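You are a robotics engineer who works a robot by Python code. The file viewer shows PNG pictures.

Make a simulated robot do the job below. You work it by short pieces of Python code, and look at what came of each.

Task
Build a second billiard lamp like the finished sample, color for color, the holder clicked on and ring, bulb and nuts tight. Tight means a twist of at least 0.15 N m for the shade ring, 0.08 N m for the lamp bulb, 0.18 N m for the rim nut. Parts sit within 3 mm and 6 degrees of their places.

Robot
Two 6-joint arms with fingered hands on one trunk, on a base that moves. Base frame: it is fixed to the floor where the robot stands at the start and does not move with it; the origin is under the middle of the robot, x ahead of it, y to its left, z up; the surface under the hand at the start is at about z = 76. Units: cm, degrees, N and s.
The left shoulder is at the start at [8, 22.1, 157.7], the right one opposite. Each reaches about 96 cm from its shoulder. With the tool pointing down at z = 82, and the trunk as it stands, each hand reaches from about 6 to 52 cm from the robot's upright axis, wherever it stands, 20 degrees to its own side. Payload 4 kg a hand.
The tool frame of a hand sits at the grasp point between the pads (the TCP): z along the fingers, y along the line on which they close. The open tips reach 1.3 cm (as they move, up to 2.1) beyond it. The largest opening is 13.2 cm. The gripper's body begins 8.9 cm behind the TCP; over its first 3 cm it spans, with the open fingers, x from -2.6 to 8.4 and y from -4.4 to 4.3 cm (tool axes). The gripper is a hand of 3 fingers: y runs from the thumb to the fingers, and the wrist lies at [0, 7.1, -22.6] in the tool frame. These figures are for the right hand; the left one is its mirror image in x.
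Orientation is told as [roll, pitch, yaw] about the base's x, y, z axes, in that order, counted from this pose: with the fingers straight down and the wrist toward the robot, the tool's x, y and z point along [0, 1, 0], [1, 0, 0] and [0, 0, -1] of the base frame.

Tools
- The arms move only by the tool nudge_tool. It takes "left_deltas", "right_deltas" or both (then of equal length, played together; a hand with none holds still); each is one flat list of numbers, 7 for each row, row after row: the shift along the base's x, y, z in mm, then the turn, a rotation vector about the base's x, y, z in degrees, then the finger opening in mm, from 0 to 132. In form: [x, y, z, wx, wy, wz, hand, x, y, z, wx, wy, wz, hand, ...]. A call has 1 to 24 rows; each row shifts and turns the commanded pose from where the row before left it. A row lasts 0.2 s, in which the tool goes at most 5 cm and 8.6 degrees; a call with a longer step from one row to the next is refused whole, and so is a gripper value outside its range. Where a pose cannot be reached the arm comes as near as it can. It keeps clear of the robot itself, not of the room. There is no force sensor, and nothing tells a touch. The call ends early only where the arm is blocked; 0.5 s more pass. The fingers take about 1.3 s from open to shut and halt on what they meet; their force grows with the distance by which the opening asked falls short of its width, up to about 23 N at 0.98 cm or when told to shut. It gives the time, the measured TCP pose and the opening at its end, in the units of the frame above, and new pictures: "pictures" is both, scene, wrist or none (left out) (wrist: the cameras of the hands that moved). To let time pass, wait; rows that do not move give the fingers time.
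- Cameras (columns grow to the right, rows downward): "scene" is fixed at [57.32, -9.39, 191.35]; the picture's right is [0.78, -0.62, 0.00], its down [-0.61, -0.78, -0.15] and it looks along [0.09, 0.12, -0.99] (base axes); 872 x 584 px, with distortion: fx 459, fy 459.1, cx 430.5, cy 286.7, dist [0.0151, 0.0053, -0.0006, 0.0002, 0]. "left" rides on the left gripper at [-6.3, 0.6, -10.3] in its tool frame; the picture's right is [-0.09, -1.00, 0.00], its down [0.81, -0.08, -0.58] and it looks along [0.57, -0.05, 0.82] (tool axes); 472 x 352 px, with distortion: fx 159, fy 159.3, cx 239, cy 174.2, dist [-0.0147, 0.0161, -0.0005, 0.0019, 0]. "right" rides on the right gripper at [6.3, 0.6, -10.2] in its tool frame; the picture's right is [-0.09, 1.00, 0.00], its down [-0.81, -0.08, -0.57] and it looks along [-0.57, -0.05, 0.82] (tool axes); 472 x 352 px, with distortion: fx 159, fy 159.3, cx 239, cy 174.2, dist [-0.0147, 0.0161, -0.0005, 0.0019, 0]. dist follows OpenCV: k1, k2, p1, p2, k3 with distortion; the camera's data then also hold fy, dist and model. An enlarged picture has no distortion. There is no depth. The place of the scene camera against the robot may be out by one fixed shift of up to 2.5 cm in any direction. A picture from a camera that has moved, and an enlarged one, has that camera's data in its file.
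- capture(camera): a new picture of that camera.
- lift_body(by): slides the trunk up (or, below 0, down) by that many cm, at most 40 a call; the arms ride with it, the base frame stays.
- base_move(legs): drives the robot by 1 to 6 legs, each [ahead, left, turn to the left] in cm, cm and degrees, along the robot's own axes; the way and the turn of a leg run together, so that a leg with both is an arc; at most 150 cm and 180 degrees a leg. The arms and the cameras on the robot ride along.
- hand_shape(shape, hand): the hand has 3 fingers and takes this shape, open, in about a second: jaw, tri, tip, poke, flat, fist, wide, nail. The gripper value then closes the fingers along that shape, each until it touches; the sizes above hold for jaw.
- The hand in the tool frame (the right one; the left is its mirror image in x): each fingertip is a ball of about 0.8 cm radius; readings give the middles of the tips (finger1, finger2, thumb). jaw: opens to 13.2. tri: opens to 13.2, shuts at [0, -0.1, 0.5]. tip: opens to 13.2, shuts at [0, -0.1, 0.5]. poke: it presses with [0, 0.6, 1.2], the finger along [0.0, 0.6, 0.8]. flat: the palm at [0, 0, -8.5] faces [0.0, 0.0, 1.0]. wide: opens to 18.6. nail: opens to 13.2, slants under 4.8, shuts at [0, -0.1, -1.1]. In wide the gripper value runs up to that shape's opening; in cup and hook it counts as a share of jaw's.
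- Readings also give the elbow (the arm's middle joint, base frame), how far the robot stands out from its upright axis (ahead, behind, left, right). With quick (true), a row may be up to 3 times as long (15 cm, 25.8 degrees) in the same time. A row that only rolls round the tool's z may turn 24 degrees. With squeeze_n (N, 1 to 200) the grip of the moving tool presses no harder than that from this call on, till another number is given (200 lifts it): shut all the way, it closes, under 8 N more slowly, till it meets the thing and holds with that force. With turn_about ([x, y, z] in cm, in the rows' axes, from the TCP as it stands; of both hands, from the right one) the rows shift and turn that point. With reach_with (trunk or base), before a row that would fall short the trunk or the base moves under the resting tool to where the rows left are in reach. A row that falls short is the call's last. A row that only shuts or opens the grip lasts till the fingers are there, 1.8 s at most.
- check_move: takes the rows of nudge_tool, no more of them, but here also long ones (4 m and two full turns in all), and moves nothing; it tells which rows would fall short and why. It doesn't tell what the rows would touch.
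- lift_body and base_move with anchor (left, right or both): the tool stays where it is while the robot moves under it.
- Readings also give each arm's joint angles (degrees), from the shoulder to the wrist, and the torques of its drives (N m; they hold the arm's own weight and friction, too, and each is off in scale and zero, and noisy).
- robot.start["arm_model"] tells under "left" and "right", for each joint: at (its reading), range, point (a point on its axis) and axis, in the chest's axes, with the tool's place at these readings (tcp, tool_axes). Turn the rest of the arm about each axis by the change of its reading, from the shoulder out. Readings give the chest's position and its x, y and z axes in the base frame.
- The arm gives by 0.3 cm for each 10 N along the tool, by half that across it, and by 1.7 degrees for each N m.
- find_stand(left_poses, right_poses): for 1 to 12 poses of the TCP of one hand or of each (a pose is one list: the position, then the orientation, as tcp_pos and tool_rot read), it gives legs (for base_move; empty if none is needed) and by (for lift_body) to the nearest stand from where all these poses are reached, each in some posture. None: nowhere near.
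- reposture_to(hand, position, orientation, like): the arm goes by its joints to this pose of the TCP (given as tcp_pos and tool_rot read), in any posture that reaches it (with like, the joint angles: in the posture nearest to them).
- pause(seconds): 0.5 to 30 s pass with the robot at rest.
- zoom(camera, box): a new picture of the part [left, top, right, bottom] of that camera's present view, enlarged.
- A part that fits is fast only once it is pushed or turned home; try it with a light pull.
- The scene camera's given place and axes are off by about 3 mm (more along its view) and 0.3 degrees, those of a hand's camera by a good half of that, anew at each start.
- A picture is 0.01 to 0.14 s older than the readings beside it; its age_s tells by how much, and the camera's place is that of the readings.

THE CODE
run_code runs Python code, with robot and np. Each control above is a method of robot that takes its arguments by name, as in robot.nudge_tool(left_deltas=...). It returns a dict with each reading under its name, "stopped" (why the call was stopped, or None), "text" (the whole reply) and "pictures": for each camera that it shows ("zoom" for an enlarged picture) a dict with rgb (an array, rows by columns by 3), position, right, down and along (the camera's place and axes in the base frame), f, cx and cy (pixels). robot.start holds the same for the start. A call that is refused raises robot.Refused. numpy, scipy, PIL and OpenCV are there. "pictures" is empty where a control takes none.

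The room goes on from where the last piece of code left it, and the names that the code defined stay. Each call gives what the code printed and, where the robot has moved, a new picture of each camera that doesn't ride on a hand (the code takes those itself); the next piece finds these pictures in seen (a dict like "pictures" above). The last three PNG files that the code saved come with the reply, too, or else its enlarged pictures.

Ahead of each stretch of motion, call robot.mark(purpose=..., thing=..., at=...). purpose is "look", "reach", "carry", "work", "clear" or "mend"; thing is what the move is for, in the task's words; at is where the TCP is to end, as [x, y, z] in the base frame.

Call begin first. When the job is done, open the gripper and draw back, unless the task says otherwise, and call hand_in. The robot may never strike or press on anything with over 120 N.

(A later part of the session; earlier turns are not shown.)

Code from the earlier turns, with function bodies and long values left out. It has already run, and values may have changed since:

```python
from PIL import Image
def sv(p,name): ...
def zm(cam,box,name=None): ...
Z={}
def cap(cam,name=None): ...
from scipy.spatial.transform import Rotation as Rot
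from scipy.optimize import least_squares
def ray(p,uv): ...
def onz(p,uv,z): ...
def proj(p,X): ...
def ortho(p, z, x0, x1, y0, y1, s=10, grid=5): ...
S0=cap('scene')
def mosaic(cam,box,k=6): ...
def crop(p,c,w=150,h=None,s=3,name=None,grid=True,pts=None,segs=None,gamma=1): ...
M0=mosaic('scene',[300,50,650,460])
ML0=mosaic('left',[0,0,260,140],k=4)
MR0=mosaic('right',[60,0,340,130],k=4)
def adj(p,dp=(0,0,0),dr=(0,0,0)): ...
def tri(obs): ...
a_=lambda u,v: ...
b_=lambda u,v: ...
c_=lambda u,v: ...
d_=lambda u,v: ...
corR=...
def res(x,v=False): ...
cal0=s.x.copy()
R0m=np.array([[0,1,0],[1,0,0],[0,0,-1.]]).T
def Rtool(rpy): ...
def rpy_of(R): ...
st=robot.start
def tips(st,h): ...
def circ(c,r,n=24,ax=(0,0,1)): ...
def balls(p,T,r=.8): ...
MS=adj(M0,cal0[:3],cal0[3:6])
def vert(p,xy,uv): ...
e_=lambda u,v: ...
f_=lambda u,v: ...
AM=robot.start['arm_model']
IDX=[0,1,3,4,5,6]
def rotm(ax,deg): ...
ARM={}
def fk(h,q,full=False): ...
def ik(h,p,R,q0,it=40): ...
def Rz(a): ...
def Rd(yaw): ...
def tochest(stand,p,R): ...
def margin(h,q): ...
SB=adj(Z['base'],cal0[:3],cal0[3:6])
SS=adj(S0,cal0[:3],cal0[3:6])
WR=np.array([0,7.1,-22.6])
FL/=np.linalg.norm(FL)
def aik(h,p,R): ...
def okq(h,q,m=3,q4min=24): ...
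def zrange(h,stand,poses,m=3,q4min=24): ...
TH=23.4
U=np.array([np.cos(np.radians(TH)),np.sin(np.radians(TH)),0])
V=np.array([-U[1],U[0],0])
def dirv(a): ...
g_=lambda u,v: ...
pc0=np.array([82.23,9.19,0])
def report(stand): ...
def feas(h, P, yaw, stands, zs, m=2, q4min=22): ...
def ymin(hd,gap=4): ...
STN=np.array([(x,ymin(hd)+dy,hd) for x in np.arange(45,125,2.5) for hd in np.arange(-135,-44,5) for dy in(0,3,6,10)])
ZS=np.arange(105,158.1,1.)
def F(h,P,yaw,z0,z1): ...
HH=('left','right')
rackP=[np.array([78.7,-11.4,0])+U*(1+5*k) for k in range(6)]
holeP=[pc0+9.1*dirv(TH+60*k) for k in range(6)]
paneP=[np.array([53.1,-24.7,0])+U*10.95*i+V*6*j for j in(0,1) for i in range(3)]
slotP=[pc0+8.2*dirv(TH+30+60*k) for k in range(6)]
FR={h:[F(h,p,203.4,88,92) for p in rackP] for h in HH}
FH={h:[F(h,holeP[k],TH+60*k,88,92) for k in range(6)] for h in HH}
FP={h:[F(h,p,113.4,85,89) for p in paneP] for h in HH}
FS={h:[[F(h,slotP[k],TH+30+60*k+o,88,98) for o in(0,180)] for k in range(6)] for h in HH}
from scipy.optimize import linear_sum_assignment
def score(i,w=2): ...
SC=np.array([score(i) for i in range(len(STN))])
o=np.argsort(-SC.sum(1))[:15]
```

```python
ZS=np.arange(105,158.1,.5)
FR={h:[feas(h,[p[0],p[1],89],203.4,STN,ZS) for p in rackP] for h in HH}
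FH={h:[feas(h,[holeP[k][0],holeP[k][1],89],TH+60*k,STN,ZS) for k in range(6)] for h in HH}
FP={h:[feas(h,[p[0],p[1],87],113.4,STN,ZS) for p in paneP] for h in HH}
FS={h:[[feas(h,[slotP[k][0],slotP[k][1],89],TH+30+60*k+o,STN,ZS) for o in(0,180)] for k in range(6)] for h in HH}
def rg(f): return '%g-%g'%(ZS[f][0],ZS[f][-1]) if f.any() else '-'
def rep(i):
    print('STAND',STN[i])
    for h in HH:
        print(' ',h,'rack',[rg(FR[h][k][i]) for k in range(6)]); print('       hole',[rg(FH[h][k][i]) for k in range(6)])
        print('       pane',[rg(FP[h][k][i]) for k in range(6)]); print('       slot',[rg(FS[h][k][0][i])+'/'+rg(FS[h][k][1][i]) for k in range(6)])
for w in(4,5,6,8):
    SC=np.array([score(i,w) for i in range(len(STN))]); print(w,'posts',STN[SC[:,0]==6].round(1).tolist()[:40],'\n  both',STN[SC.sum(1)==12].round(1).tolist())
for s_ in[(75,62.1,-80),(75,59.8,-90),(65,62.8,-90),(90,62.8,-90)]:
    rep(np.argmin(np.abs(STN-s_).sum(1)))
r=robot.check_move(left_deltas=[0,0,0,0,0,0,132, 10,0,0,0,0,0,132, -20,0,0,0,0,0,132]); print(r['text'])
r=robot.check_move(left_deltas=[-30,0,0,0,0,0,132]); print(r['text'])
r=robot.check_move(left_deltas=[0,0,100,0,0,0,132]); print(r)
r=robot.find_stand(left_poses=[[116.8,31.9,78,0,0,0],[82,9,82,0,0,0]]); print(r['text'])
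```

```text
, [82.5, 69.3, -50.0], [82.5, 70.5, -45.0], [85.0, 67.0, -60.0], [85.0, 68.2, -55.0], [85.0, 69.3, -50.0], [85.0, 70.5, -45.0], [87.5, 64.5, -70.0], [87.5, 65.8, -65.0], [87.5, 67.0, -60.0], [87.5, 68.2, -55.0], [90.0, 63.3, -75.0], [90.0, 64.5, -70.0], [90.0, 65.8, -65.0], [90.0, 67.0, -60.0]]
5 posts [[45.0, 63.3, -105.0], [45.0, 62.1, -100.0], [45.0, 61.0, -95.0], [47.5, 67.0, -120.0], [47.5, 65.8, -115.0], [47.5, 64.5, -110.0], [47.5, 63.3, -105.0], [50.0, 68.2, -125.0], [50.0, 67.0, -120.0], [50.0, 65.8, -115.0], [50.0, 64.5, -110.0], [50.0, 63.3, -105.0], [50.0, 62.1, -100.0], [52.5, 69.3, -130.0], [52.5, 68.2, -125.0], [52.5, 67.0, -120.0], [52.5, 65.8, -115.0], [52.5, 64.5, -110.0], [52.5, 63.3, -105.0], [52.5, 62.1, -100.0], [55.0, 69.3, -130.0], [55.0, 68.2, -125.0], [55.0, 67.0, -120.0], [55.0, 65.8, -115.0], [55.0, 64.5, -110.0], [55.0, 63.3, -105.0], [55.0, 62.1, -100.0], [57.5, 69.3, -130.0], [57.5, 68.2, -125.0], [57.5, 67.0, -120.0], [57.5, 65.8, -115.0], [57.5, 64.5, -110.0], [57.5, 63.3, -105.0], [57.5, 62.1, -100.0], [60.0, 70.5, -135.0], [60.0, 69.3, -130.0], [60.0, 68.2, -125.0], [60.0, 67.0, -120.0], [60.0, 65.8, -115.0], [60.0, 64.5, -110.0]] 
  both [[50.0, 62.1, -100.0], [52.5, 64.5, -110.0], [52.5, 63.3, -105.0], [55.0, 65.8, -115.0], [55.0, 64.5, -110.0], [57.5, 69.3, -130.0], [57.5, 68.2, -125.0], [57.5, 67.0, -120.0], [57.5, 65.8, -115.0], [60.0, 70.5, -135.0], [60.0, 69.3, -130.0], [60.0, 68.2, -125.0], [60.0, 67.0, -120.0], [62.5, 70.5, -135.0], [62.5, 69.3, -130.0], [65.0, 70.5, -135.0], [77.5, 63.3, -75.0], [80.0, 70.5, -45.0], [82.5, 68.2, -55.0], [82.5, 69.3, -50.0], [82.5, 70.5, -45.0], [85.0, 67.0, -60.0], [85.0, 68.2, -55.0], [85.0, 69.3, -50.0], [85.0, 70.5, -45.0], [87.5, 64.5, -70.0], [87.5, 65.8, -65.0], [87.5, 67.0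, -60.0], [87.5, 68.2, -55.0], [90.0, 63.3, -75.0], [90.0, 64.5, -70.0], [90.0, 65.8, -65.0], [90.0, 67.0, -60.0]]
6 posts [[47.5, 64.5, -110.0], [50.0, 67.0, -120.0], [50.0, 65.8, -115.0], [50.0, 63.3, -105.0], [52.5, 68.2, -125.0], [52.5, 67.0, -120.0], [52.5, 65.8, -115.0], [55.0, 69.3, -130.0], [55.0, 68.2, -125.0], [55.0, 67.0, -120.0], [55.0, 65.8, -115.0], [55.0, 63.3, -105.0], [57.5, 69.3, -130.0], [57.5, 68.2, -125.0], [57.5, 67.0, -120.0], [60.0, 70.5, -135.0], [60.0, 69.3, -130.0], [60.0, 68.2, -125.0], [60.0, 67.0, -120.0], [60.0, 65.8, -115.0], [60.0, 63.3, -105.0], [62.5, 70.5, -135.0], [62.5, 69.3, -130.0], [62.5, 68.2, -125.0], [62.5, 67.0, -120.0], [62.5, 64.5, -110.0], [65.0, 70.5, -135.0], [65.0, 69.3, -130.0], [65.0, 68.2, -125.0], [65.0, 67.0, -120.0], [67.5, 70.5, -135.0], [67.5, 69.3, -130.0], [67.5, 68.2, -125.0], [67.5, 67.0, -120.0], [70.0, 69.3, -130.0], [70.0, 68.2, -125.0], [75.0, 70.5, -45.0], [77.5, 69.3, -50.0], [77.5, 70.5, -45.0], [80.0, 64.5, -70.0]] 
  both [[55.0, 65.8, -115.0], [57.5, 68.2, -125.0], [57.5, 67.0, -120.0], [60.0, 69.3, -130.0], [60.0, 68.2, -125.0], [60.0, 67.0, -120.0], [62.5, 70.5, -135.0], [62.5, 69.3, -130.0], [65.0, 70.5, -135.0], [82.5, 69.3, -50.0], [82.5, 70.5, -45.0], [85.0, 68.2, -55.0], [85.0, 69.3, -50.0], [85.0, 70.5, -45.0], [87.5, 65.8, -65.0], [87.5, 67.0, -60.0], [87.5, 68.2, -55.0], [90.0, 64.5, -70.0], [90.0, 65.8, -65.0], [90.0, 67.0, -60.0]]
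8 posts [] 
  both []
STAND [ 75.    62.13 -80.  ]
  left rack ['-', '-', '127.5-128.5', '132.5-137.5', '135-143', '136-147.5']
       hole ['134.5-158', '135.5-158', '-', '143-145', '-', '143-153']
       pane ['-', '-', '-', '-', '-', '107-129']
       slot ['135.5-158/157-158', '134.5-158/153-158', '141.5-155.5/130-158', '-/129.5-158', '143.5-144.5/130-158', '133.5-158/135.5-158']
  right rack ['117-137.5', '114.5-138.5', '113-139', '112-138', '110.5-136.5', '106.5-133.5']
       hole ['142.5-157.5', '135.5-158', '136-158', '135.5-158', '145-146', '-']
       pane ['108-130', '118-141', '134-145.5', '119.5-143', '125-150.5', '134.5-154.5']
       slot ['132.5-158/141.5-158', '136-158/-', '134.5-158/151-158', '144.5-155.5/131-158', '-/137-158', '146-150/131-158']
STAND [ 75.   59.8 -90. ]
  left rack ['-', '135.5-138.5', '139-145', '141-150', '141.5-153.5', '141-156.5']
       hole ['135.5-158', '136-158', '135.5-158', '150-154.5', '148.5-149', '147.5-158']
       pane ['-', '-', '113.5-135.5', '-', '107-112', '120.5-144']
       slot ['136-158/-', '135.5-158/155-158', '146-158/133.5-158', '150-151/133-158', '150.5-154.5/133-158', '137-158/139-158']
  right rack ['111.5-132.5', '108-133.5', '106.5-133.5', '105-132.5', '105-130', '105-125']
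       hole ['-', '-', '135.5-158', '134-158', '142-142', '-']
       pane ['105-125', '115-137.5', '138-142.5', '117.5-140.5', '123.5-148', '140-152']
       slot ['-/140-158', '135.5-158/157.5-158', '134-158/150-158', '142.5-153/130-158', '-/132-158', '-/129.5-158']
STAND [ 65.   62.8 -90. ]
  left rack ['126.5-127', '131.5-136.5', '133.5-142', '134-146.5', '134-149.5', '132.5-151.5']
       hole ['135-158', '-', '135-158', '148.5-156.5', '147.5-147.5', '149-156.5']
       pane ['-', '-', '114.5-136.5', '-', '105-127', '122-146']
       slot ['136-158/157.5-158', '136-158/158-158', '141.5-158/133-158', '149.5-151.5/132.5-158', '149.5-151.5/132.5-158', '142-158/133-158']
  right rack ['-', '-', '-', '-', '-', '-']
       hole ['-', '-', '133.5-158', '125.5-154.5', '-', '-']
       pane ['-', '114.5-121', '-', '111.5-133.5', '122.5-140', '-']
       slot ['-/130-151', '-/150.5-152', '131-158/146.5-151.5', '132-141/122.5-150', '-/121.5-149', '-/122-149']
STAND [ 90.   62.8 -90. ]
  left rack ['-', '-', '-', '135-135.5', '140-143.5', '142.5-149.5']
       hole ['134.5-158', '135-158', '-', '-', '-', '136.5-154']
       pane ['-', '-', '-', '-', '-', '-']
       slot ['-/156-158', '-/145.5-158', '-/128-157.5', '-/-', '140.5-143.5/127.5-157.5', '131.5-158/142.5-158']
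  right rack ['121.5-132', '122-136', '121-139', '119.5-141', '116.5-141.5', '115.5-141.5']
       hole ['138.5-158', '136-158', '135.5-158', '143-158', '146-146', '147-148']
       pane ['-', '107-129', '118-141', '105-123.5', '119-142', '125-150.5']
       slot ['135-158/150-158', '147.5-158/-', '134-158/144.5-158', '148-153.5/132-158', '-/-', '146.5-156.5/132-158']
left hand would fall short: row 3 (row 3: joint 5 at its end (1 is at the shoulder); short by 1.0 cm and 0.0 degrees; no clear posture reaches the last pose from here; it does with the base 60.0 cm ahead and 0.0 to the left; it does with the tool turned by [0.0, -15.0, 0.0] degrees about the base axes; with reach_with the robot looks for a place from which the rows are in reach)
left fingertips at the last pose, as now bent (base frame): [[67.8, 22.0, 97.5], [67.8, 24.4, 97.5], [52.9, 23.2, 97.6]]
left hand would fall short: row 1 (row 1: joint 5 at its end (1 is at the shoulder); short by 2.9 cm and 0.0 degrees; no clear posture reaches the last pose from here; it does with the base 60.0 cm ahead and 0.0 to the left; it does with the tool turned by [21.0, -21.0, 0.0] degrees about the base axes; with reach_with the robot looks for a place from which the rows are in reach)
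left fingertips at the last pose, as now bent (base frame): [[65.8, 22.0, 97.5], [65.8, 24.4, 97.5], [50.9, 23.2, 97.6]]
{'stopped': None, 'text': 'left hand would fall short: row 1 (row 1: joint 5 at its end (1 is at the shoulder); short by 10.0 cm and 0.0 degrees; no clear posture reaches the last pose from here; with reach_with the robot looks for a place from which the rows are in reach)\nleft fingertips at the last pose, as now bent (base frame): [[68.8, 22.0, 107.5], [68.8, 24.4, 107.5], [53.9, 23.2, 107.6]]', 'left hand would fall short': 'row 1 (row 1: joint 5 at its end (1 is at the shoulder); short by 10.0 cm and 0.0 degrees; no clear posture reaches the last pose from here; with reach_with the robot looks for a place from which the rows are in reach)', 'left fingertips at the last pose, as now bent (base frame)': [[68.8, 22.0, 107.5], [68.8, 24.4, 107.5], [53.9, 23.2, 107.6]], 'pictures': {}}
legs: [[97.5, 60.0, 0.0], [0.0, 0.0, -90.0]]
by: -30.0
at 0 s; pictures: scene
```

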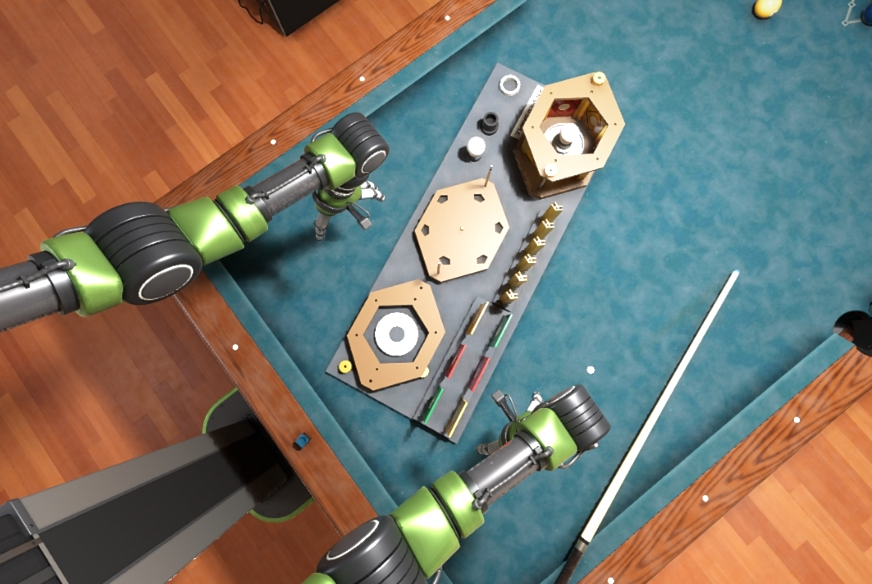

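```python
def rep2(s_,h='right',m=1):
    S=np.array([s_],float); f=lambda P,y:rg(feas(h,P,y,S,ZS,m=m)[0])
    print('STAND',s_,'ymin',round(ymin(s_[2]),1))
    print('  rack',[f([p[0],p[1],89],203.4) for p in rackP]); print('  hole',[f([p[0],p[1],89],TH+60*k) for k,p in enumerate(holeP)])
    print('  pane',[f([p[0],p[1],87],113.4) for p in paneP]); print('  slot',[f([p[0],p[1],89],TH+30+60*k)+'/'+f([p[0],p[1],89],TH+210+60*k) for k,p in enumerate(slotP)])
    for n,P in dict(holder=[105.5,26.6,80],ring=[116.8,31.9,78],bulb=[97.6,23,82],refl=[53.7,-1,78],ctr=[82.2,9.2,82],nut1=[39.3,.5,78],nut2=[53.1,-11.9,78],rodA=[93.7,14.1,91],rodB=[70.7,4.2,91]).items():
        print('  ',n,[ '%d:%s'%(y,f(P,y)) for y in range(-180,180,30)])
for s_ in[(87.5,67,-60),(88,65.8,-65),(85,65.8,-65),(90,64.5,-70)]: rep2(s_)
```

```text
36-158', '-120:135.5-158', '-90:143.5-158', '-60:149-157', '-30:150-156.5', '0:148-157.5', '30:141-158', '60:135.5-158', '90:136-158', '120:136-158', '150:155-158']
   ring ['-180:135.5-158', '-150:135-157.5', '-120:133.5-154.5', '-90:134-151.5', '-60:141.5-148.5', '-30:143.5-147', '0:143-147.5', '30:139.5-149.5', '60:-', '90:-', '120:135-158', '150:135.5-158']
   bulb ['-180:136-158', '-150:136-158', '-120:140-158', '-90:149.5-158', '-60:153.5-158', '-30:153-158', '0:149.5-158', '30:139.5-158', '60:136-158', '90:136-158', '120:135.5-158', '150:135.5-158']
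   refl ['-180:130-145', '-150:137-141', '-120:138-139', '-90:138-139.5', '-60:135.5-142.5', '-30:129.5-146.5', '0:132-150.5', '30:133.5-153.5', '60:134-155', '90:134-155', '120:133-152.5', '150:131-149']
   ctr ['-180:135.5-158', '-150:139-158', '-120:148-158', '-90:151.5-158', '-60:151.5-158', '-30:147.5-158', '0:138-158', '30:135.5-158', '60:136-158', '90:136-158', '120:136-158', '150:136-158']
   nut1 ['-180:129-135', '-150:-', '-120:-', '-90:131-131.5', '-60:127-136.5', '-30:127-142', '0:129.5-146.5', '30:131.5-149.5', '60:147.5-150', '90:131-149', '120:129-145.5', '150:126-140.5']
   nut2 ['-180:118-127.5', '-150:-', '-120:-', '-90:-', '-60:-', '-30:119-129', '0:123.5-136.5', '30:127-141.5', '60:128.5-144', '90:128-144', '120:126.5-141', '150:123-135']
   rodA ['-180:135.5-158', '-150:139.5-158', '-120:152.5-158', '-90:-', '-60:-', '-30:-', '0:153.5-158', '30:141-158', '60:135-158', '90:135.5-158', '120:-', '150:135.5-158']
   rodB ['-180:140-158', '-150:152-158', '-120:157.5-158', '-90:-', '-60:157-158', '-30:151-158', '0:137.5-158', '30:134.5-158', '60:135-158', '90:-', '120:135-158', '150:134-158']
STAND (88, 65.8, -65) ymin 65.8
  rack ['132-145.5', '131-148.5', '130-150.5', '127.5-152', '125-153', '124.5-153']
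  hole ['140.5-158', '135.5-158', '136-158', '146.5-158', '152.5-155', '152.5-157.5']
  pane ['105-122.5', '118.5-142', '125-150.5', '115-137', '125-150', '129.5-157.5']
  slot ['136-158/151.5-158', '135.5-158/-', '135.5-158/144-158', '152-158/134.5-158', '153-155.5/146-158', '150-158/134.5-158']
   holder ['-180:136-158', '-150:135.5-158', '-120:135-158', '-90:143-158', '-60:148.5-156.5', '-30:149.5-155.5', '0:148-156.5', '30:141-158', '60:135.5-158', '90:136-158', '120:136-158', '150:158-158']
   ring ['-180:135-158', '-150:134.5-156.5', '-120:133.5-153.5', '-90:133.5-150.5', '-60:141-147.5', '-30:143-145.5', '0:-', '30:-', '60:-', '90:-', '120:-', '150:-']
   bulb ['-180:136-158', '-150:136-158', '-120:139.5-158', '-90:149.5-158', '-60:153-158', '-30:153-158', '0:149.5-158', '30:139.5-158', '60:136-158', '90:136-158', '120:136-158', '150:136-158']
   refl ['-180:129.5-145.5', '-150:137-141.5', '-120:138.5-139.5', '-90:138.5-140', '-60:135.5-142.5', '-30:129.5-146.5', '0:132-150.5', '30:133.5-153.5', '60:134-155.5', '90:134-155', '120:133-153', '150:131.5-149.5']
   ctr ['-180:135.5-158', '-150:138-158', '-120:147.5-158', '-90:151-157.5', '-60:151-157.5', '-30:148-158', '0:138.5-158', '30:135.5-158', '60:136-158', '90:136-158', '120:136-158', '150:136-158']
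   nut1 ['-180:129-135.5', '-150:131.5-131.5', '-120:-', '-90:131.5-132', '-60:127.5-137', '-30:127.5-142', '0:130-147', '30:131.5-150', '60:150.5-150.5', '90:131-149.5', '120:129.5-146', '150:126.5-141']
   nut2 ['-180:118.5-128', '-150:-', '-120:-', '-90:-', '-60:-', '-30:119-129', '0:123.5-136.5', '30:127-141.5', '60:128.5-144', '90:128.5-144', '120:126.5-141', '150:123-135.5']
   rodA ['-180:135-158', '-150:139-158', '-120:152-158', '-90:-', '-60:-', '-30:-', '0:153.5-158', '30:141.5-158', '60:135-158', '90:135.5-158', '120:-', '150:135.5-158']
   rodB ['-180:139-158', '-150:151.5-158', '-120:157.5-158', '-90:-', '-60:157-158', '-30:151-158', '0:138.5-158', '30:134-158', '60:135-158', '90:-', '120:135-158', '150:134-158']
STAND (85, 65.8, -65) ymin 65.8
  rack ['130-145.5', '129-148', '127.5-149.5', '125-151', '123.5-151', '123-151']
  hole ['141.5-158', '136-158', '136-158', '144.5-158', '151.5-154.5', '152-155.5']
  pane ['105-126', '119.5-142.5', '125-150.5', '117-139.5', '125.5-151', '129.5-157.5']
  slot ['135.5-158/150-158', '154-158/-', '135.5-158/146-158', '151.5-158/134-158', '152-154/-', '150-158/134-158']
   holder ['-180:136-158', '-150:135.5-158', '-120:134.5-158', '-90:141.5-156', '-60:147-154', '-30:148.5-153.5', '0:147-154', '30:140.5-156.5', '60:134.5-158', '90:135.5-158', '120:136-158', '150:-']
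   ring ['-180:134.5-156.5', '-150:133.5-154.5', '-120:132-151.5', '-90:131-147.5', '-60:138.5-144', '-30:140.5-142', '0:-', '30:-', '60:-', '90:-', '120:-', '150:-']
   bulb ['-180:136-158', '-150:135.5-158', '-120:137.5-158', '-90:148-158', '-60:152-158', '-30:152.5-158', '0:149-158', '30:140.5-158', '60:135.5-158', '90:136-158', '120:136-158', '150:136-158']
   refl ['-180:130-147', '-150:137.5-143', '-120:139.5-141', '-90:139.5-141', '-60:137-143.5', '-30:130-147', '0:132-151', '30:133.5-154.5', '60:134-156', '90:134-156', '120:133.5-154', '150:132-151']
   ctr ['-180:135.5-158', '-150:136-158', '-120:146.5-158', '-90:150.5-156.5', '-60:151-156.5', '-30:148-158', '0:139.5-158', '30:135-158', '60:135.5-158', '90:136-158', '120:136-158', '150:136-158']
   nut1 ['-180:130.5-139', '-150:134-135', '-120:-', '-90:134-135', '-60:130-139', '-30:128.5-144', '0:130.5-148.5', '30:132-151.5', '60:-', '90:132-151', '120:130.5-148', '150:128-143.5']
   nut2 ['-180:120-130.5', '-150:123-123', '-120:-', '-90:-', '-60:-', '-30:119.5-130', '0:124-137', '30:127.5-142.5', '60:129-145', '90:129-145', '120:127.5-142.5', '150:124.5-137.5']
   rodA ['-180:135-158', '-150:136.5-158', '-120:150-158', '-90:157.5-158', '-60:-', '-30:-', '0:154-158', '30:142.5-158', '60:134.5-158', '90:135.5-158', '120:155.5-158', '150:135.5-158']
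   rodB ['-180:137-158', '-150:150.5-158', '-120:157-158', '-90:-', '-60:157.5-158', '-30:152.5-158', '0:140-158', '30:134-158', '60:135-158', '90:-', '120:135-158', '150:134.5-158']
STAND (90, 64.5, -70) ymin 64.5
  rack ['132-145.5', '131.5-148.5', '130-150.5', '128-152', '125.5-153', '124.5-153']
  hole ['140-158', '135.5-158', '136-158', '146.5-158', '152.5-155', '152.5-157.5']
  pane ['105-120', '118-141', '125-150.5', '114-136', '124.5-149.5', '129.5-157']
  slot ['136-158/152-158', '135.5-158/-', '135-158/143.5-158', '152.5-158/134.5-158', '153-155.5/141-158', '149.5-158/134.5-158']
   holder ['-180:136-158', '-150:135.5-158', '-120:135-158', '-90:143.5-158', '-60:149-156.5', '-30:150-156', '0:148-157', '30:141-158', '60:-', '90:136-158', '120:136-158', '150:154-158']
   ring ['-180:-', '-150:134.5-157', '-120:133.5-154', '-90:134-151', '-60:141.5-148', '-30:-', '0:-', '30:-', '60:-', '90:-', '120:-', '150:-']
   bulb ['-180:136-158', '-150:136-158', '-120:140-158', '-90:149.5-158', '-60:153-158', '-30:153-158', '0:149-158', '30:139.5-158', '60:136-158', '90:136-158', '120:136-158', '150:136-158']
   refl ['-180:129.5-144.5', '-150:136.5-141', '-120:138-139', '-90:138-139', '-60:135.5-142', '-30:129.5-146', '0:131.5-150', '30:133-153.5', '60:134-155', '90:133.5-154.5', '120:133-152.5', '150:131-149']
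   ctr ['-180:135.5-158', '-150:138.5-158', '-120:148-158', '-90:151-157.5', '-60:151-157.5', '-30:147.5-158', '0:138-158', '30:135.5-158', '60:136-158', '90:136-158', '120:136-158', '150:136-158']
   nut1 ['-180:128.5-134.5', '-150:-', '-120:-', '-90:130.5-131', '-60:127-136', '-30:127-141.5', '0:129.5-146.5', '30:131-149.5', '60:149-150', '90:131-148.5', '120:129-145', '150:126-140']
   nut2 ['-180:117.5-127', '-150:-', '-120:-', '-90:-', '-60:-', '-30:118.5-128.5', '0:123.5-136', '30:126.5-141', '60:128-143.5', '90:128-143.5', '120:126-140.5', '150:122.5-135']
   rodA ['-180:135-158', '-150:139.5-158', '-120:152.5-158', '-90:-', '-60:-', '-30:-', '0:153.5-158', '30:141-158', '60:135-158', '90:135.5-158', '120:-', '150:135.5-158']
   rodB ['-180:139.5-158', '-150:152-158', '-120:157-158', '-90:-', '-60:157-158', '-30:151-158', '0:138-158', '30:134-158', '60:135-158', '90:-', '120:135-158', '150:134-158']
at 0 s; pictures: none, as the robot has not moved
```

```python
robot.mark(purpose='reach',thing='holder',at=[105.5,26.6,80])
r=robot.base_move(legs=[[-15,15,0],[0,42,0],[0,49.9,-65],[24.9,54.6,0]]); print(r['text']); st=r
```

```text
clock: 10.3
left_tcp_pos: [117.53, 55.43, 97.85]
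left_tool_rot: [0.0, 0.1, -63.3]
left_width: 13.18
left_shape: jaw
left_fingertips: [[-1.21, 7.37, 0.51], [1.23, 7.43, 0.53], [-0.01, -7.43, 0.38]]
left_joint angles: [1.1, 42.3, 0.0, 33.8, -0.8, -116.1, -1.1]
left_joint torques: [1.4, 19.62, 0.34, 5.42, -0.21, -0.44, 0.08]
left_elbow: [105.28, 77.93, 132.52]
right_tcp_pos: [69.35, 32.09, 97.78]
right_tool_rot: [0.1, 0.3, -63.4]
right_width: 13.18
right_shape: jaw
right_fingertips: [[1.19, 7.48, 0.49], [-1.17, 7.39, 0.5], [-0.02, -7.51, 0.47]]
right_joint angles: [7.8, 42.0, 0.0, 34.5, -5.5, -116.0, -8.4]
right_joint torques: [-1.07, 19.84, 0.06, 6.64, 0.28, -0.69, 0.05]
right_elbow: [62.15, 56.68, 132.33]
trunk travel left (down, up): [-83.0, 1.0]
robot x, y, heading: [69.14, 99.94, -63.5]
stands out: [74.4, 29.0, 29.5, 34.6]
chest position: [69.37, 99.67, 157.84]
chest axes: [[0.4471, -0.8945, -0.0042], [0.8945, 0.4471, -0.0005], [0.0023, -0.0035, 1.0]]
cut short: leg 3
at 10 s; pictures: scene
```

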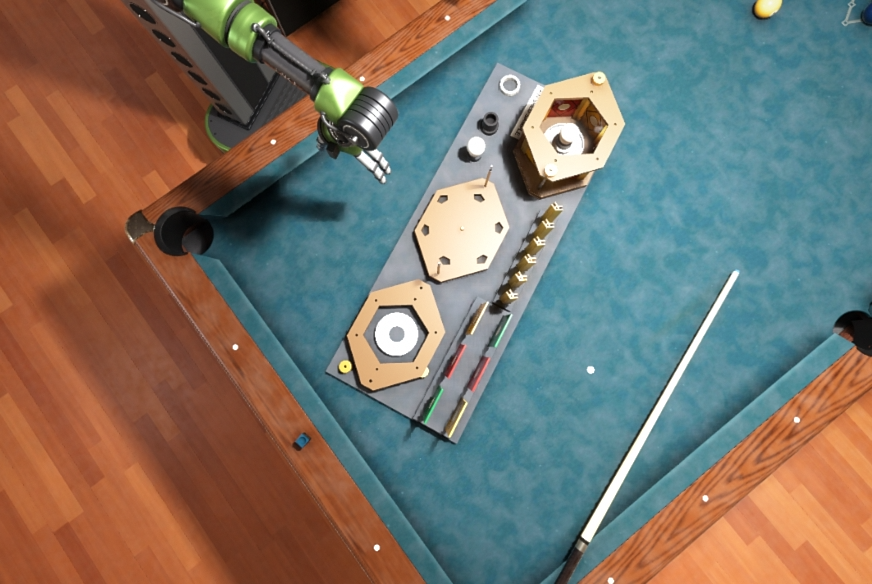

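```python
print(r['stopped'])
def scn(box): return adj(zm('scene',box),cal0[:3],cal0[3:6])
p=scn([290,100,435,197]); crop(p,(436,292),436,292,s=1.2,name='a.png',segs=balls(p,tips(st,'right')))
L1=cap('left'); R1=cap('right')
Image.fromarray(np.hstack([L1['rgb'],R1['rgb']])).resize((1416,528),Image.BICUBIC).save('b.png')
p=scn([130,0,370,160]); sv(p,'c.png')
```

```text
None
at 10 s; pictures: a.png, b.png, c.png
```

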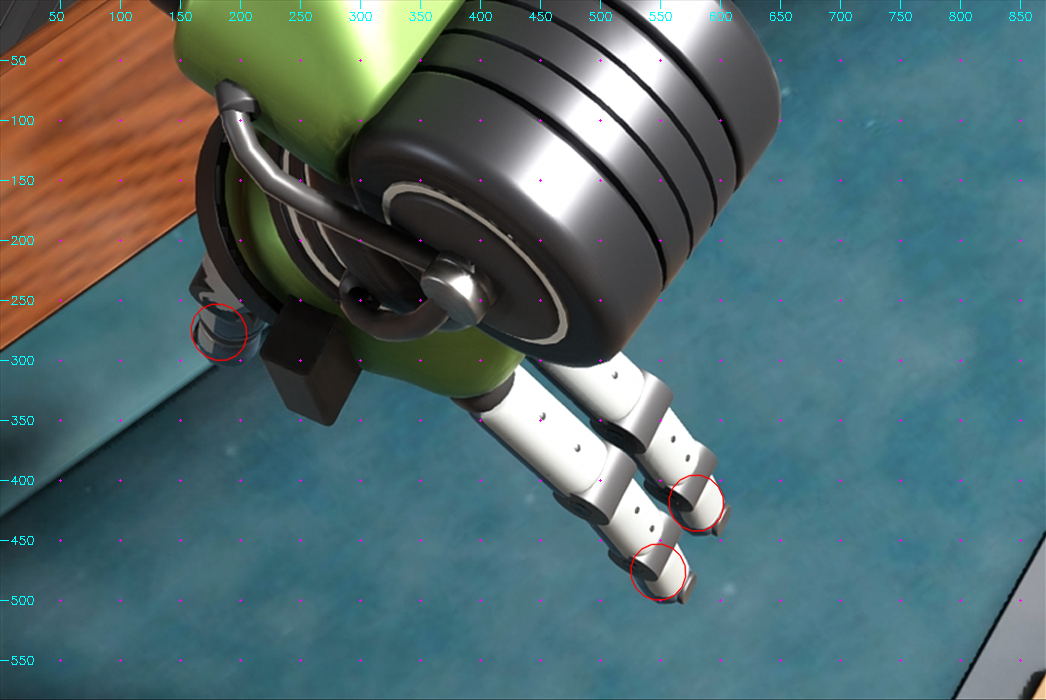

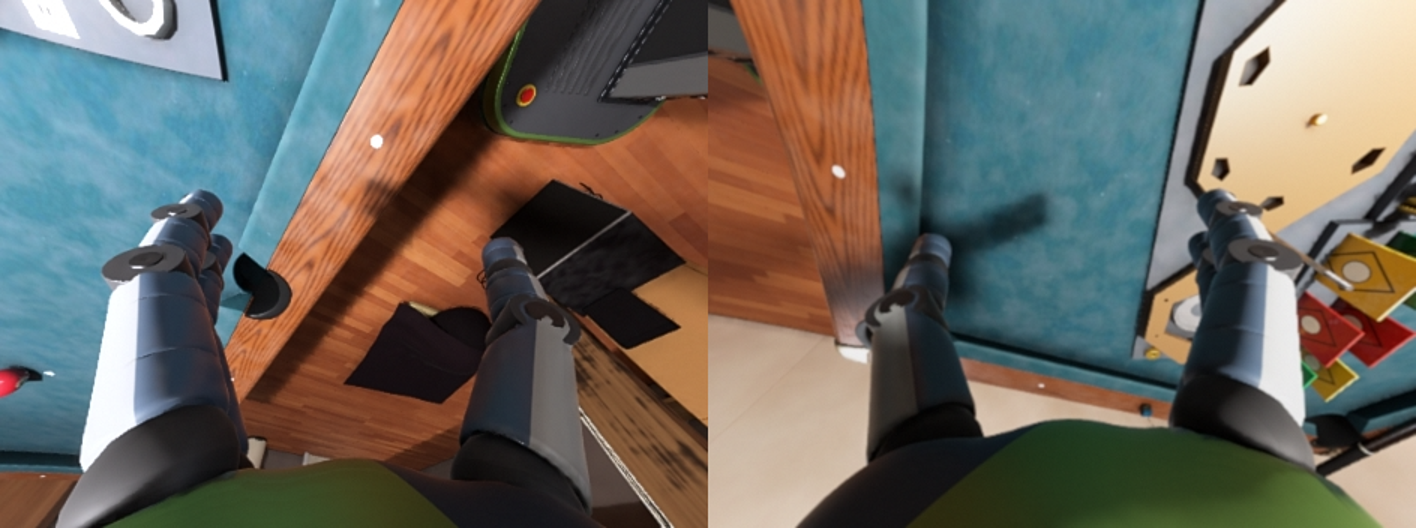

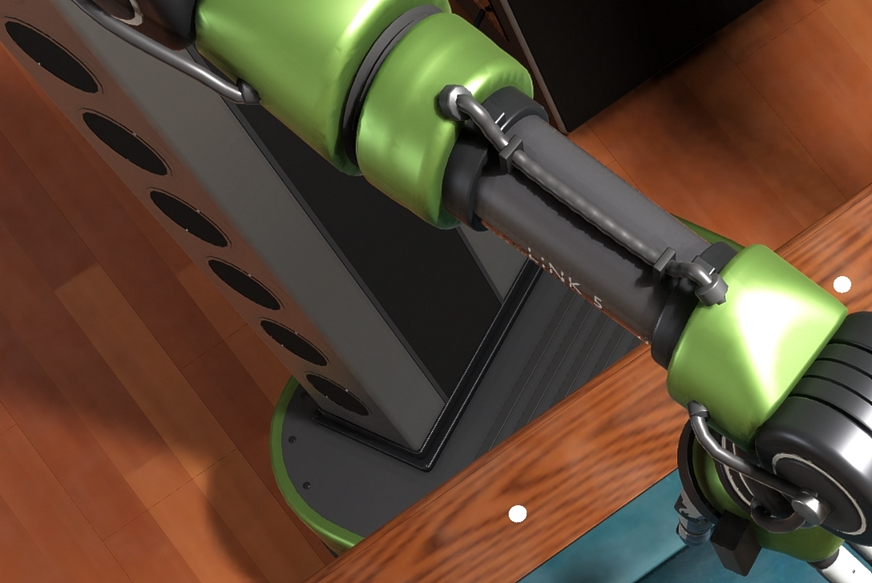

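```python
MR1=mosaic('right',[280,0,472,280],k=4); ML1=mosaic('left',[0,0,180,90],k=4)
crop(MR1,(384,300),384,300,s=1.5,name='a.png',gamma=.8); crop(MR1,(384,800),384,320,s=1.5,name='b.png',gamma=.8); crop(ML1,(360,180),360,180,s=1.5,name='c.png');
M1=mosaic('scene',[300,50,650,460])
```

```text
at 10 s; pictures: a.png, b.png, c.png
```

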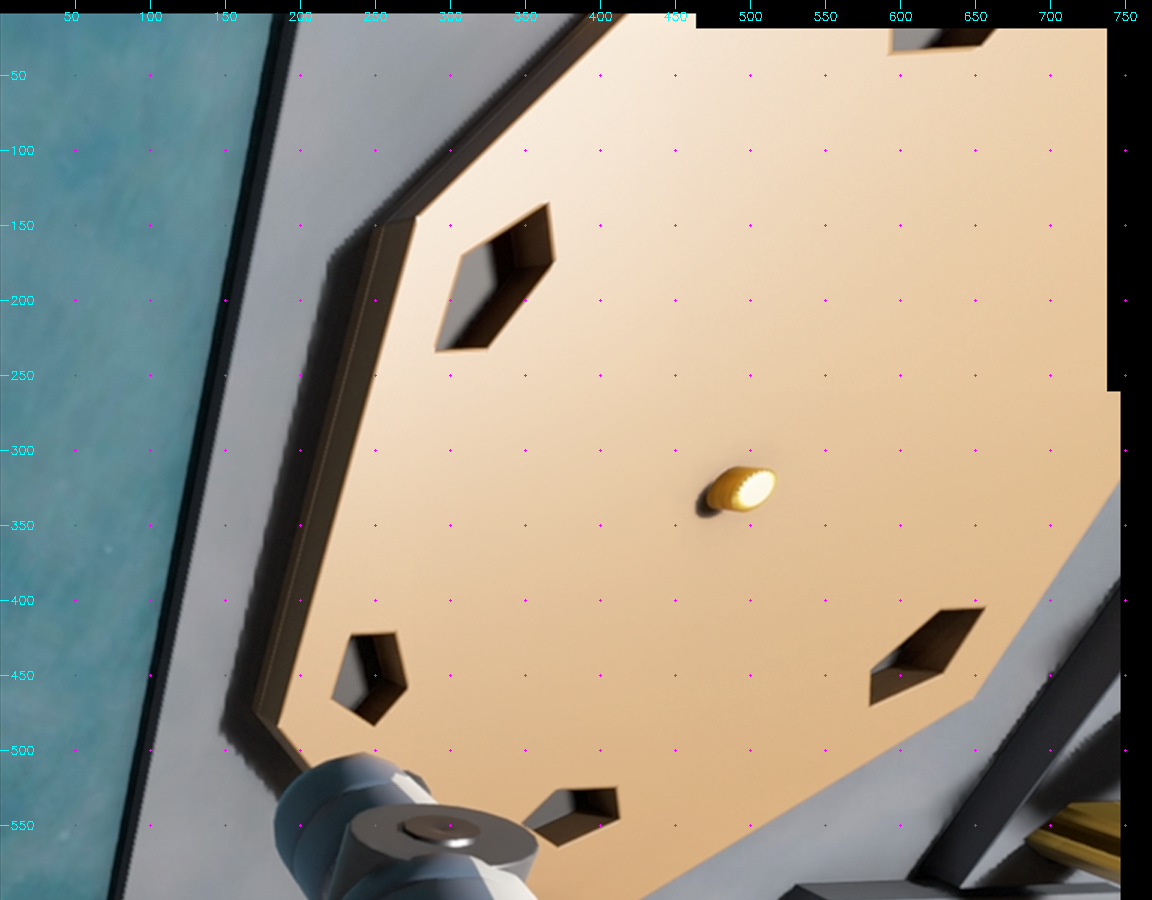

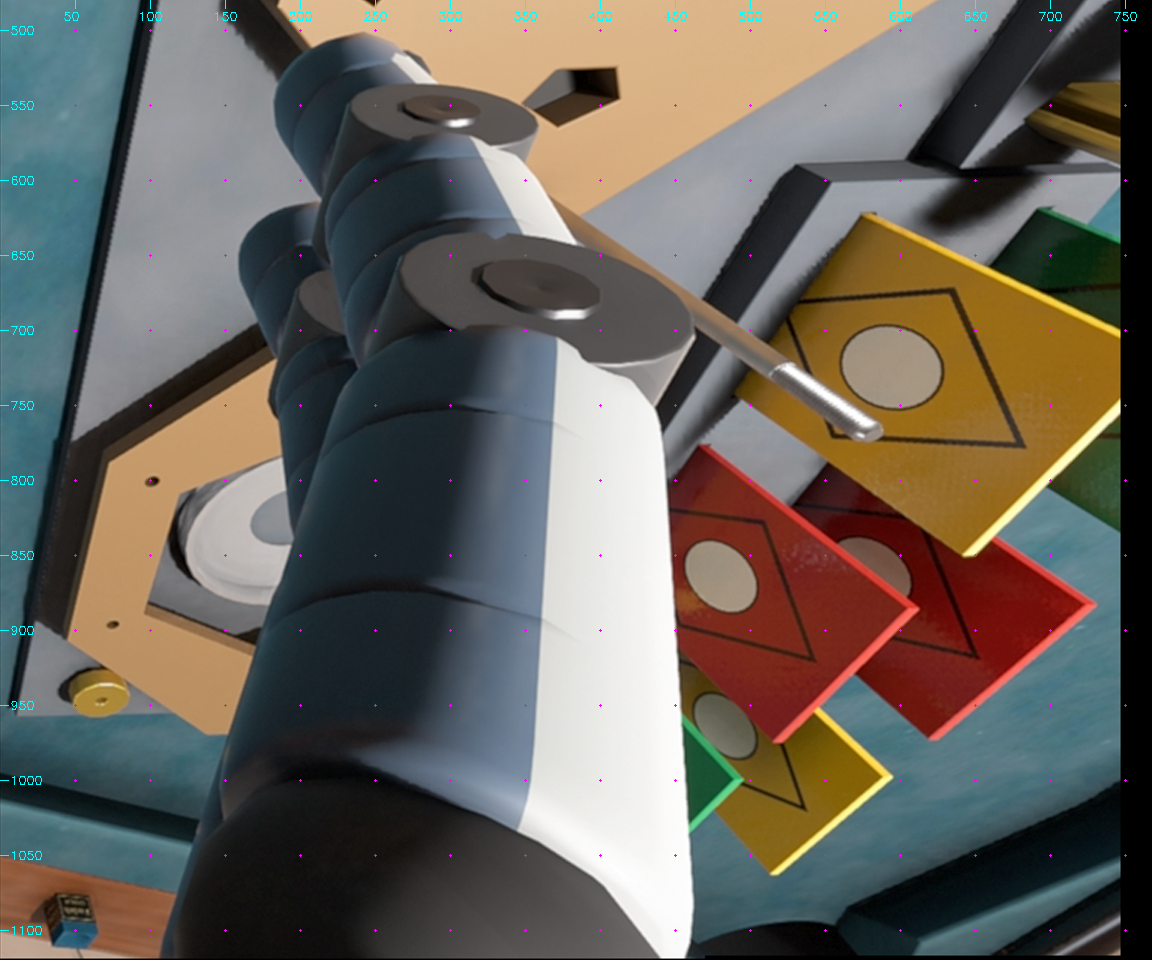

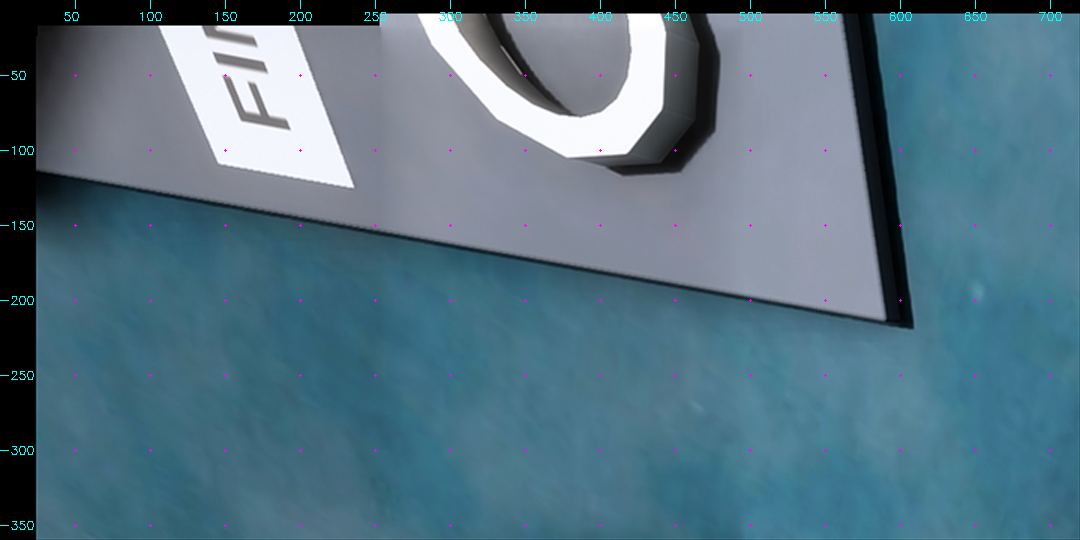

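```python
h_=lambda u,v:((u-.25)/1.5,(v-.25)/1.5)
i_=lambda u,v:((u-.25)/1.5,480+(v-.25)/1.5)
MS=adj(M0,cal0[:3],cal0[3:6])
pts={}
def add(n,cam,uv): pts.setdefault(n,[]).append((cam,uv))
for n,s_,l_,r_ in [('Pv84',(291,241),(560,440),(416,216)),('Pv144',(116,552),(927,272),(279,727)),('Pv264',(687,850),None,(974,699)),
 ('Ph84a',(315,279),(543,376),(461,255)),('Ph84b',(373,277),(467,317),(549,203)),('Ph84c',(375,315),(479,270),(555,261)),('Ph84d',(325,346),(559,288),(487,349)),('Ph84e',(289,327),(598,349),(434,352)),
 ('Ph144a',(165,553),(871,222),(331,698)),('Ph144b',(192,503),(808,249),(351,633)),('Ph144c',(229,521),(771,184),(396,631)),('Ph144d',(230,579),(806,102),(408,688)),('Ph144e',(196,600),(861,119),(374,726)),
 ('Ph264a',(662,810),None,(943,674)),('Ph264b',(686,760),None,(986,607)),('Ph264c',(650,740),None,(941,610)),('Ph264d',(601,771),None,(870,669)),('Ph264e',(602,812),None,(869,706)),
 ('Ph204a',(336,821),None,(558,847)),('Ph204b',(395,818),None,(620,818)),('Ph204c',(393,778),None,(617,786)),('Ph204d',(339,751),None,(557,789)),
 ('Ph24b',(578,270),(150,82),(888,55)),('stud',(488,534),None,(754,489))]:
    add(n,'S',a_(*s_)); add(n,'R1',h_(*r_))
    if l_: add(n,'L0',b_(*l_))
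for k,(s_,r_) in enumerate(corR): add(('G%d'%k) if k<8 else 'T0','S',s_); add(('G%d'%k) if k<8 else 'T0','R0',r_)
add('G2','R1',i_(772,874)); add('G5','R1',i_(893,776)); add('G6','R1',i_(931,740))
add('rodB','S',a_(307,807)); add('rodB','R1',i_(868,431))
add('nut1','S',e_(144,726)); add('nut1','R1',i_(102,699))
for n,s_,r_ in[('R84',(344,148),(109,462)),('R144',(158,483),(68,640)),('Rh84',(383,210),(152,481)),('Rh144',(233,481),(112,624)),('Ri144',(283,479),(149,603))]:
    add(n,'S',e_(*s_)); add(n,'R1',i_(*r_))
j_=lambda u,v:(1230+(u-.12)/1.25,40+(v-.12)/1.25)
add('T1','S',j_(239,218)); add('T1','L1',h_(218,164)); add('T2','S',(1189.5,83)); 
crop(M0,(1200,110),60,50,s=6,name='a.png'); crop(M0,(170,1930),60,50,s=6,name='b.png')
del pts['T2']
PIC=dict(S=M0,L0=ML0,L1=ML1,R0=MR0,R1=MR1)
def camadj(p,m):
    # mount error m=[dp(3), dr(3)] given in the camera's own axes
    C=np.array([p['right'],p['down'],p['along']]).T
    return adj(p,C@m[:3],C@m[3:])
names=list(pts)
def cams(x):
    c={'S':adj(M0,x[:3],x[3:6])}
    for i,k in enumerate(['L0','L1','R0','R1']):
        m=x[6:12] if k[0]=='L' else x[12:18]; e=x[18+6*i:24+6*i]
        c[k]=adj(camadj(PIC[k],m),e[:3],e[3:])
    return c
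def res(x,v=False):
    c=cams(x); o=[]; X=x[42:].reshape(-1,3)
    for n,P in zip(names,X):
        e=np.concatenate([(proj(c[k],P)-uv)/(.7 if k=='S' else .9) for k,uv in pts[n]]); o+=list(e)
        if v: print(n,P,e)
    for g,s in(('P',.02),('G',.04),('R',.04),('T',.03)):
        z=X[[n[0]==g for n in names],2]; o+=list((z-z.mean())/s)
    return np.r_[o,x[:3]/1.5,x[3:6]/.2,x[6:9]/.12,x[9:12]/.15,x[12:15]/.12,x[15:18]/.15,x[18:42]/np.tile([.05]*3+[.08]*3,4)]
x0=np.r_[cal0[:6],np.zeros(36)]; c=cams(x0)
x0=np.r_[x0,np.concatenate([tri([(c[k],uv) for k,uv in pts[n]]) for n in names])]
s=least_squares(res,x0,loss='soft_l1'); res(s.x,True); print(s.x[:42].reshape(-1,6)); print(np.sqrt(np.diag(np.linalg.inv(s.jac.T@s.jac)))[:18])
cal1=s.x[:18].copy()
```

```text
Pv84 [83.66 20.92 78.97] [-0.57 -0.77  0.63  0.53 -0.22 -0.1 ]
Pv144 [72.84 16.23 78.98] [ 0.19  0.89 -0.36 -0.75 -0.04  0.25]
Pv264 [80.99 -2.52 78.99] [ 0.62  0.26 -1.44 -0.62]
Ph84a [83.49 19.42 78.98] [ 0.24 -0.63  0.37  0.41  0.38  0.03]
Ph84b [84.95 18.27 78.98] [-0.11  1.18 -0.73 -0.44 -0.69  0.13]
Ph84c [84.21 17.25 78.97] [-0.3   0.72  0.27  0.11 -0.73  0.83]
Ph84d [82.32 17.44 78.98] [ 0.01  0.37  0.6   0.19 -0.11  0.84]
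Ph84e [81.8  18.66 78.98] [-0.21  0.35 -0.07 -0.41 -0.02 -0.06]
Ph144a [74.06 15.3  78.97] [-0.76 -1.35 -0.5   0.46 -0.46 -1.83]
Ph144b [75.75 16.02 78.98] [-0.   -0.32 -0.51  0.32 -0.27 -0.32]
Ph144c [76.3  14.83 78.98] [-0.34 -0.41  0.68 -0.52  0.93 -0.4 ]
Ph144d [75.14 13.3  78.97] [-0.06  0.41  1.19  0.73 -0.4   0.98]
Ph144e [73.89 13.45 78.97] [-0.   -0.64  1.18  0.49  0.45  0.03]
Ph264a [81.16 -1.02 78.98] [-0.51  0.27  0.4  -0.36]
Ph264b [82.81 -0.26 78.98] [ 0.58 -0.13 -0.57  0.1 ]
Ph264c [82.31  0.93 78.99] [ 0.51  0.51 -1.48 -1.11]
Ph264d [80.47  1.14 78.98] [ 0.23  0.04 -0.31 -0.08]
Ph264e [79.69  0.09 78.98] [ 1.09 -0.52 -0.71  0.89]
Ph204a [72.91  5.09 78.97] [ 0.02 -0.29  0.19  0.57]
Ph204b [74.41  4.01 78.97] [-0.55 -0.14  1.07  0.21]
Ph204c [75.16  5.05 78.98] [-0.3   0.09  0.32 -0.18]
Ph204d [74.39  6.77 78.98] [ 0.47  0.08 -0.74 -0.07]
Ph24b [90.15 14.33 78.98] [ -3.22   4.47   0.51 -50.2    0.65  -0.34]
stud [82.33  9.21 79.78] [ 0.13 -0.11 -0.07  0.13]
G0 [ 46.72 -20.82  86.74] [-0.42 -0.25  0.18  0.24]
G1 [ 46.87 -21.16  86.73] [-0.11 -0.27 -0.06  0.24]
G2 [ 49.12 -26.32  86.73] [-0.03  0.07  0.32 -0.09 -0.35  0.45]
G3 [ 49.27 -26.68  86.73] [ 0.02  0.15  0.07 -0.17]
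G4 [ 56.67 -23.04  86.73] [ 0.02 -0.07 -0.05  0.04]
G5 [ 56.81 -23.4   86.69] [-0.03 -0.21 -0.18  0.04  0.46  0.59]
G6 [ 59.19 -21.96  86.74] [ 0.06  0.51  0.54 -0.24 -0.65  0.14]
G7 [ 59.33 -22.3   86.72] [ 0.52 -0.07 -0.43 -0.12]
T0 [ 48.99 -30.11  77.79] [ 0.49 -0.57 -5.17  0.56]
rodB [70.73  4.19 91.28] [ 0.1  -0.05 -0.08  0.09]
nut1 [39.19  0.34 77.99] [-0.13 -0.01  0.3  -0.16]
R84 [54.9  10.59 79.13] [-0.03  0.01  0.04 -0.06]
R144 [44.12  5.86 79.14] [-0.15  0.05  0.23 -0.43]
Rh84 [54.66  8.29 79.14] [-0.28  0.08  0.42 -0.5 ]
Rh144 [45.95  4.49 79.13] [-0.4  -0.03  1.21 -0.39]
Ri144 [47.22  3.57 79.12] [ 0.65 -0.1  -2.83  6.71]
T1 [122.57  27.41  77.8 ] [ 0.87 -0.12  0.69 -0.62]
[[-0.45 -0.92 -1.63 -0.02  0.   -0.04]
 [ 0.05 -0.11  0.23 -0.06  0.26  0.28]
 [ 0.06  0.27 -0.16  0.02 -0.17  0.01]
 [ 0.06  0.03  0.02  0.05 -0.07  0.03]
 [-0.12  0.03 -0.06  1.08  1.04 -0.04]
 [-0.04 -0.04 -0.   -0.05  0.06  0.03]
 [ 0.06 -0.03  0.03  0.   -0.08 -0.07]]
[0.27 0.32 0.33 0.15 0.13 0.12 0.12 0.15 0.23 0.15 0.25 0.24 0.12 0.2  0.2  0.11 0.12 0.11]
at 10 s; pictures: a.png, b.png
```

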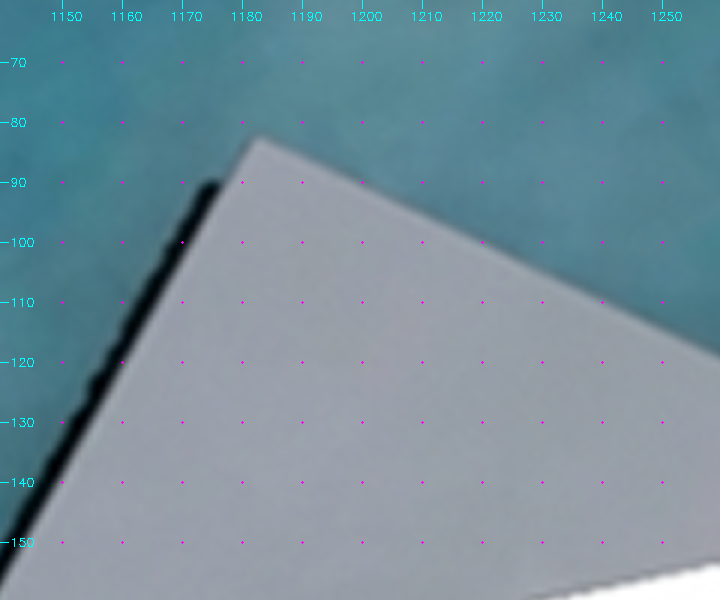

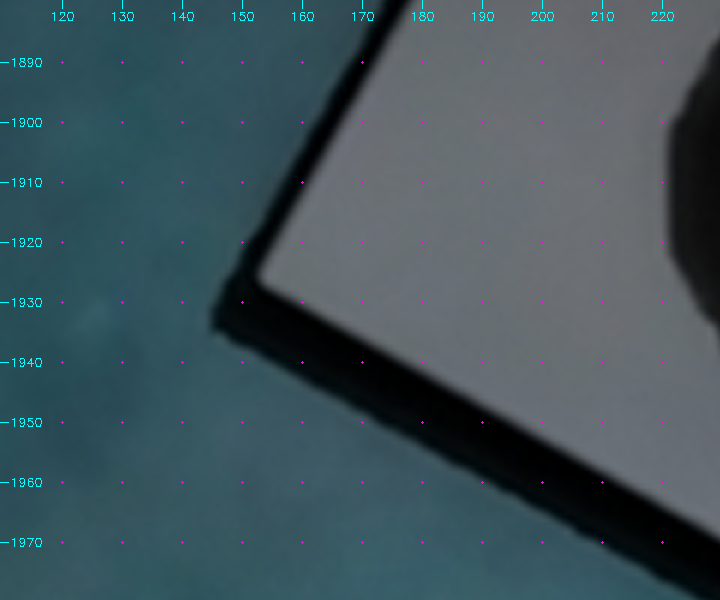

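```python
pts['T1']=[('S',j_(239,218)),('L1',h_(354,188))]; pts['T2']=[('S',(1182.5,82)),('L1',h_(886,319))]; pts['T3']=[('S',(152.5,1926.5)),('R1',i_(17,715))]
pts['Ph24b']=[o for o in pts['Ph24b'] if o[0]!='R1']; del pts['Ri144']
names=list(pts); x0=np.r_[cal0[:6],np.zeros(36)]; c=cams(x0)
x0=np.r_[x0,np.concatenate([tri([(c[k],uv) for k,uv in pts[n]]) for n in names])]
s=least_squares(res,x0,loss='soft_l1'); X=dict(zip(names,s.x[42:].reshape(-1,3)))
for n in['Pv84','Pv264','stud','G0','G2','T0','T1','T2','T3','rodB','nut1','R84']: print(n,X[n])
print(s.x[:42].reshape(-1,6)); print(np.sqrt(np.diag(np.linalg.inv(s.jac.T@s.jac)))[:18], np.abs(s.fun).max())
cal1=s.x[:18].copy(); C1=cams(s.x); MS=C1['S']
zT=X['T1'][2]; zP=X['Pv84'][2]
print('plate edge bottom',vert(C1['R1'],X['Pv84'],h_(372,229)),vert(C1['R1'],X['Pv144'],h_(253,710)),'line',vert(C1['R1'],X['Pv84'],h_(384,226)))
print('rim edge bottom',vert(C1['R1'],X['R84'],i_(92,447)))
```

```text
Pv84 [83.68 21.09 78.93]
Pv264 [81.02 -2.32 78.94]
stud [82.36  9.4  79.73]
G0 [ 46.82 -20.64  86.64]
G2 [ 49.23 -26.13  86.64]
T0 [ 48.98 -30.1   76.71]
T1 [123.06  27.92  76.71]
T2 [118.85  39.45  76.69]
T3 [34.64  2.69 76.7 ]
rodB [70.81  4.37 91.2 ]
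nut1 [39.26  0.51 77.96]
R84 [54.96 10.75 79.11]
[[-0.1  -0.77 -1.76  0.01  0.15  0.01]
 [ 0.03 -0.03  0.42 -0.01  0.08 -0.02]
 [ 0.04  0.09 -0.15  0.02 -0.12  0.  ]
 [-0.02  0.01 -0.01  0.01  0.01  0.02]
 [ 0.   -0.01 -0.01  0.    0.01 -0.  ]
 [ 0.01 -0.01  0.   -0.   -0.02  0.05]
 [ 0.    0.01  0.02  0.05  0.01 -0.09]]
[0.22 0.27 0.25 0.13 0.11 0.1  0.1  0.1  0.19 0.14 0.15 0.12 0.1  0.13 0.16 0.1  0.11 0.1 ] 3.5099038030069694
plate edge bottom (np.float64(76.92743613456662), array([-0.32, -1.32])) (np.float64(77.16164646023971), array([ 0.27, -0.4 ])) line (np.float64(77.49177413807153), array([-0.3 , -1.24]))
rim edge bottom (np.float64(77.94093722746591), array([ 5.6 , -2.41]))
at 10 s; pictures: none, as the robot has not moved
```

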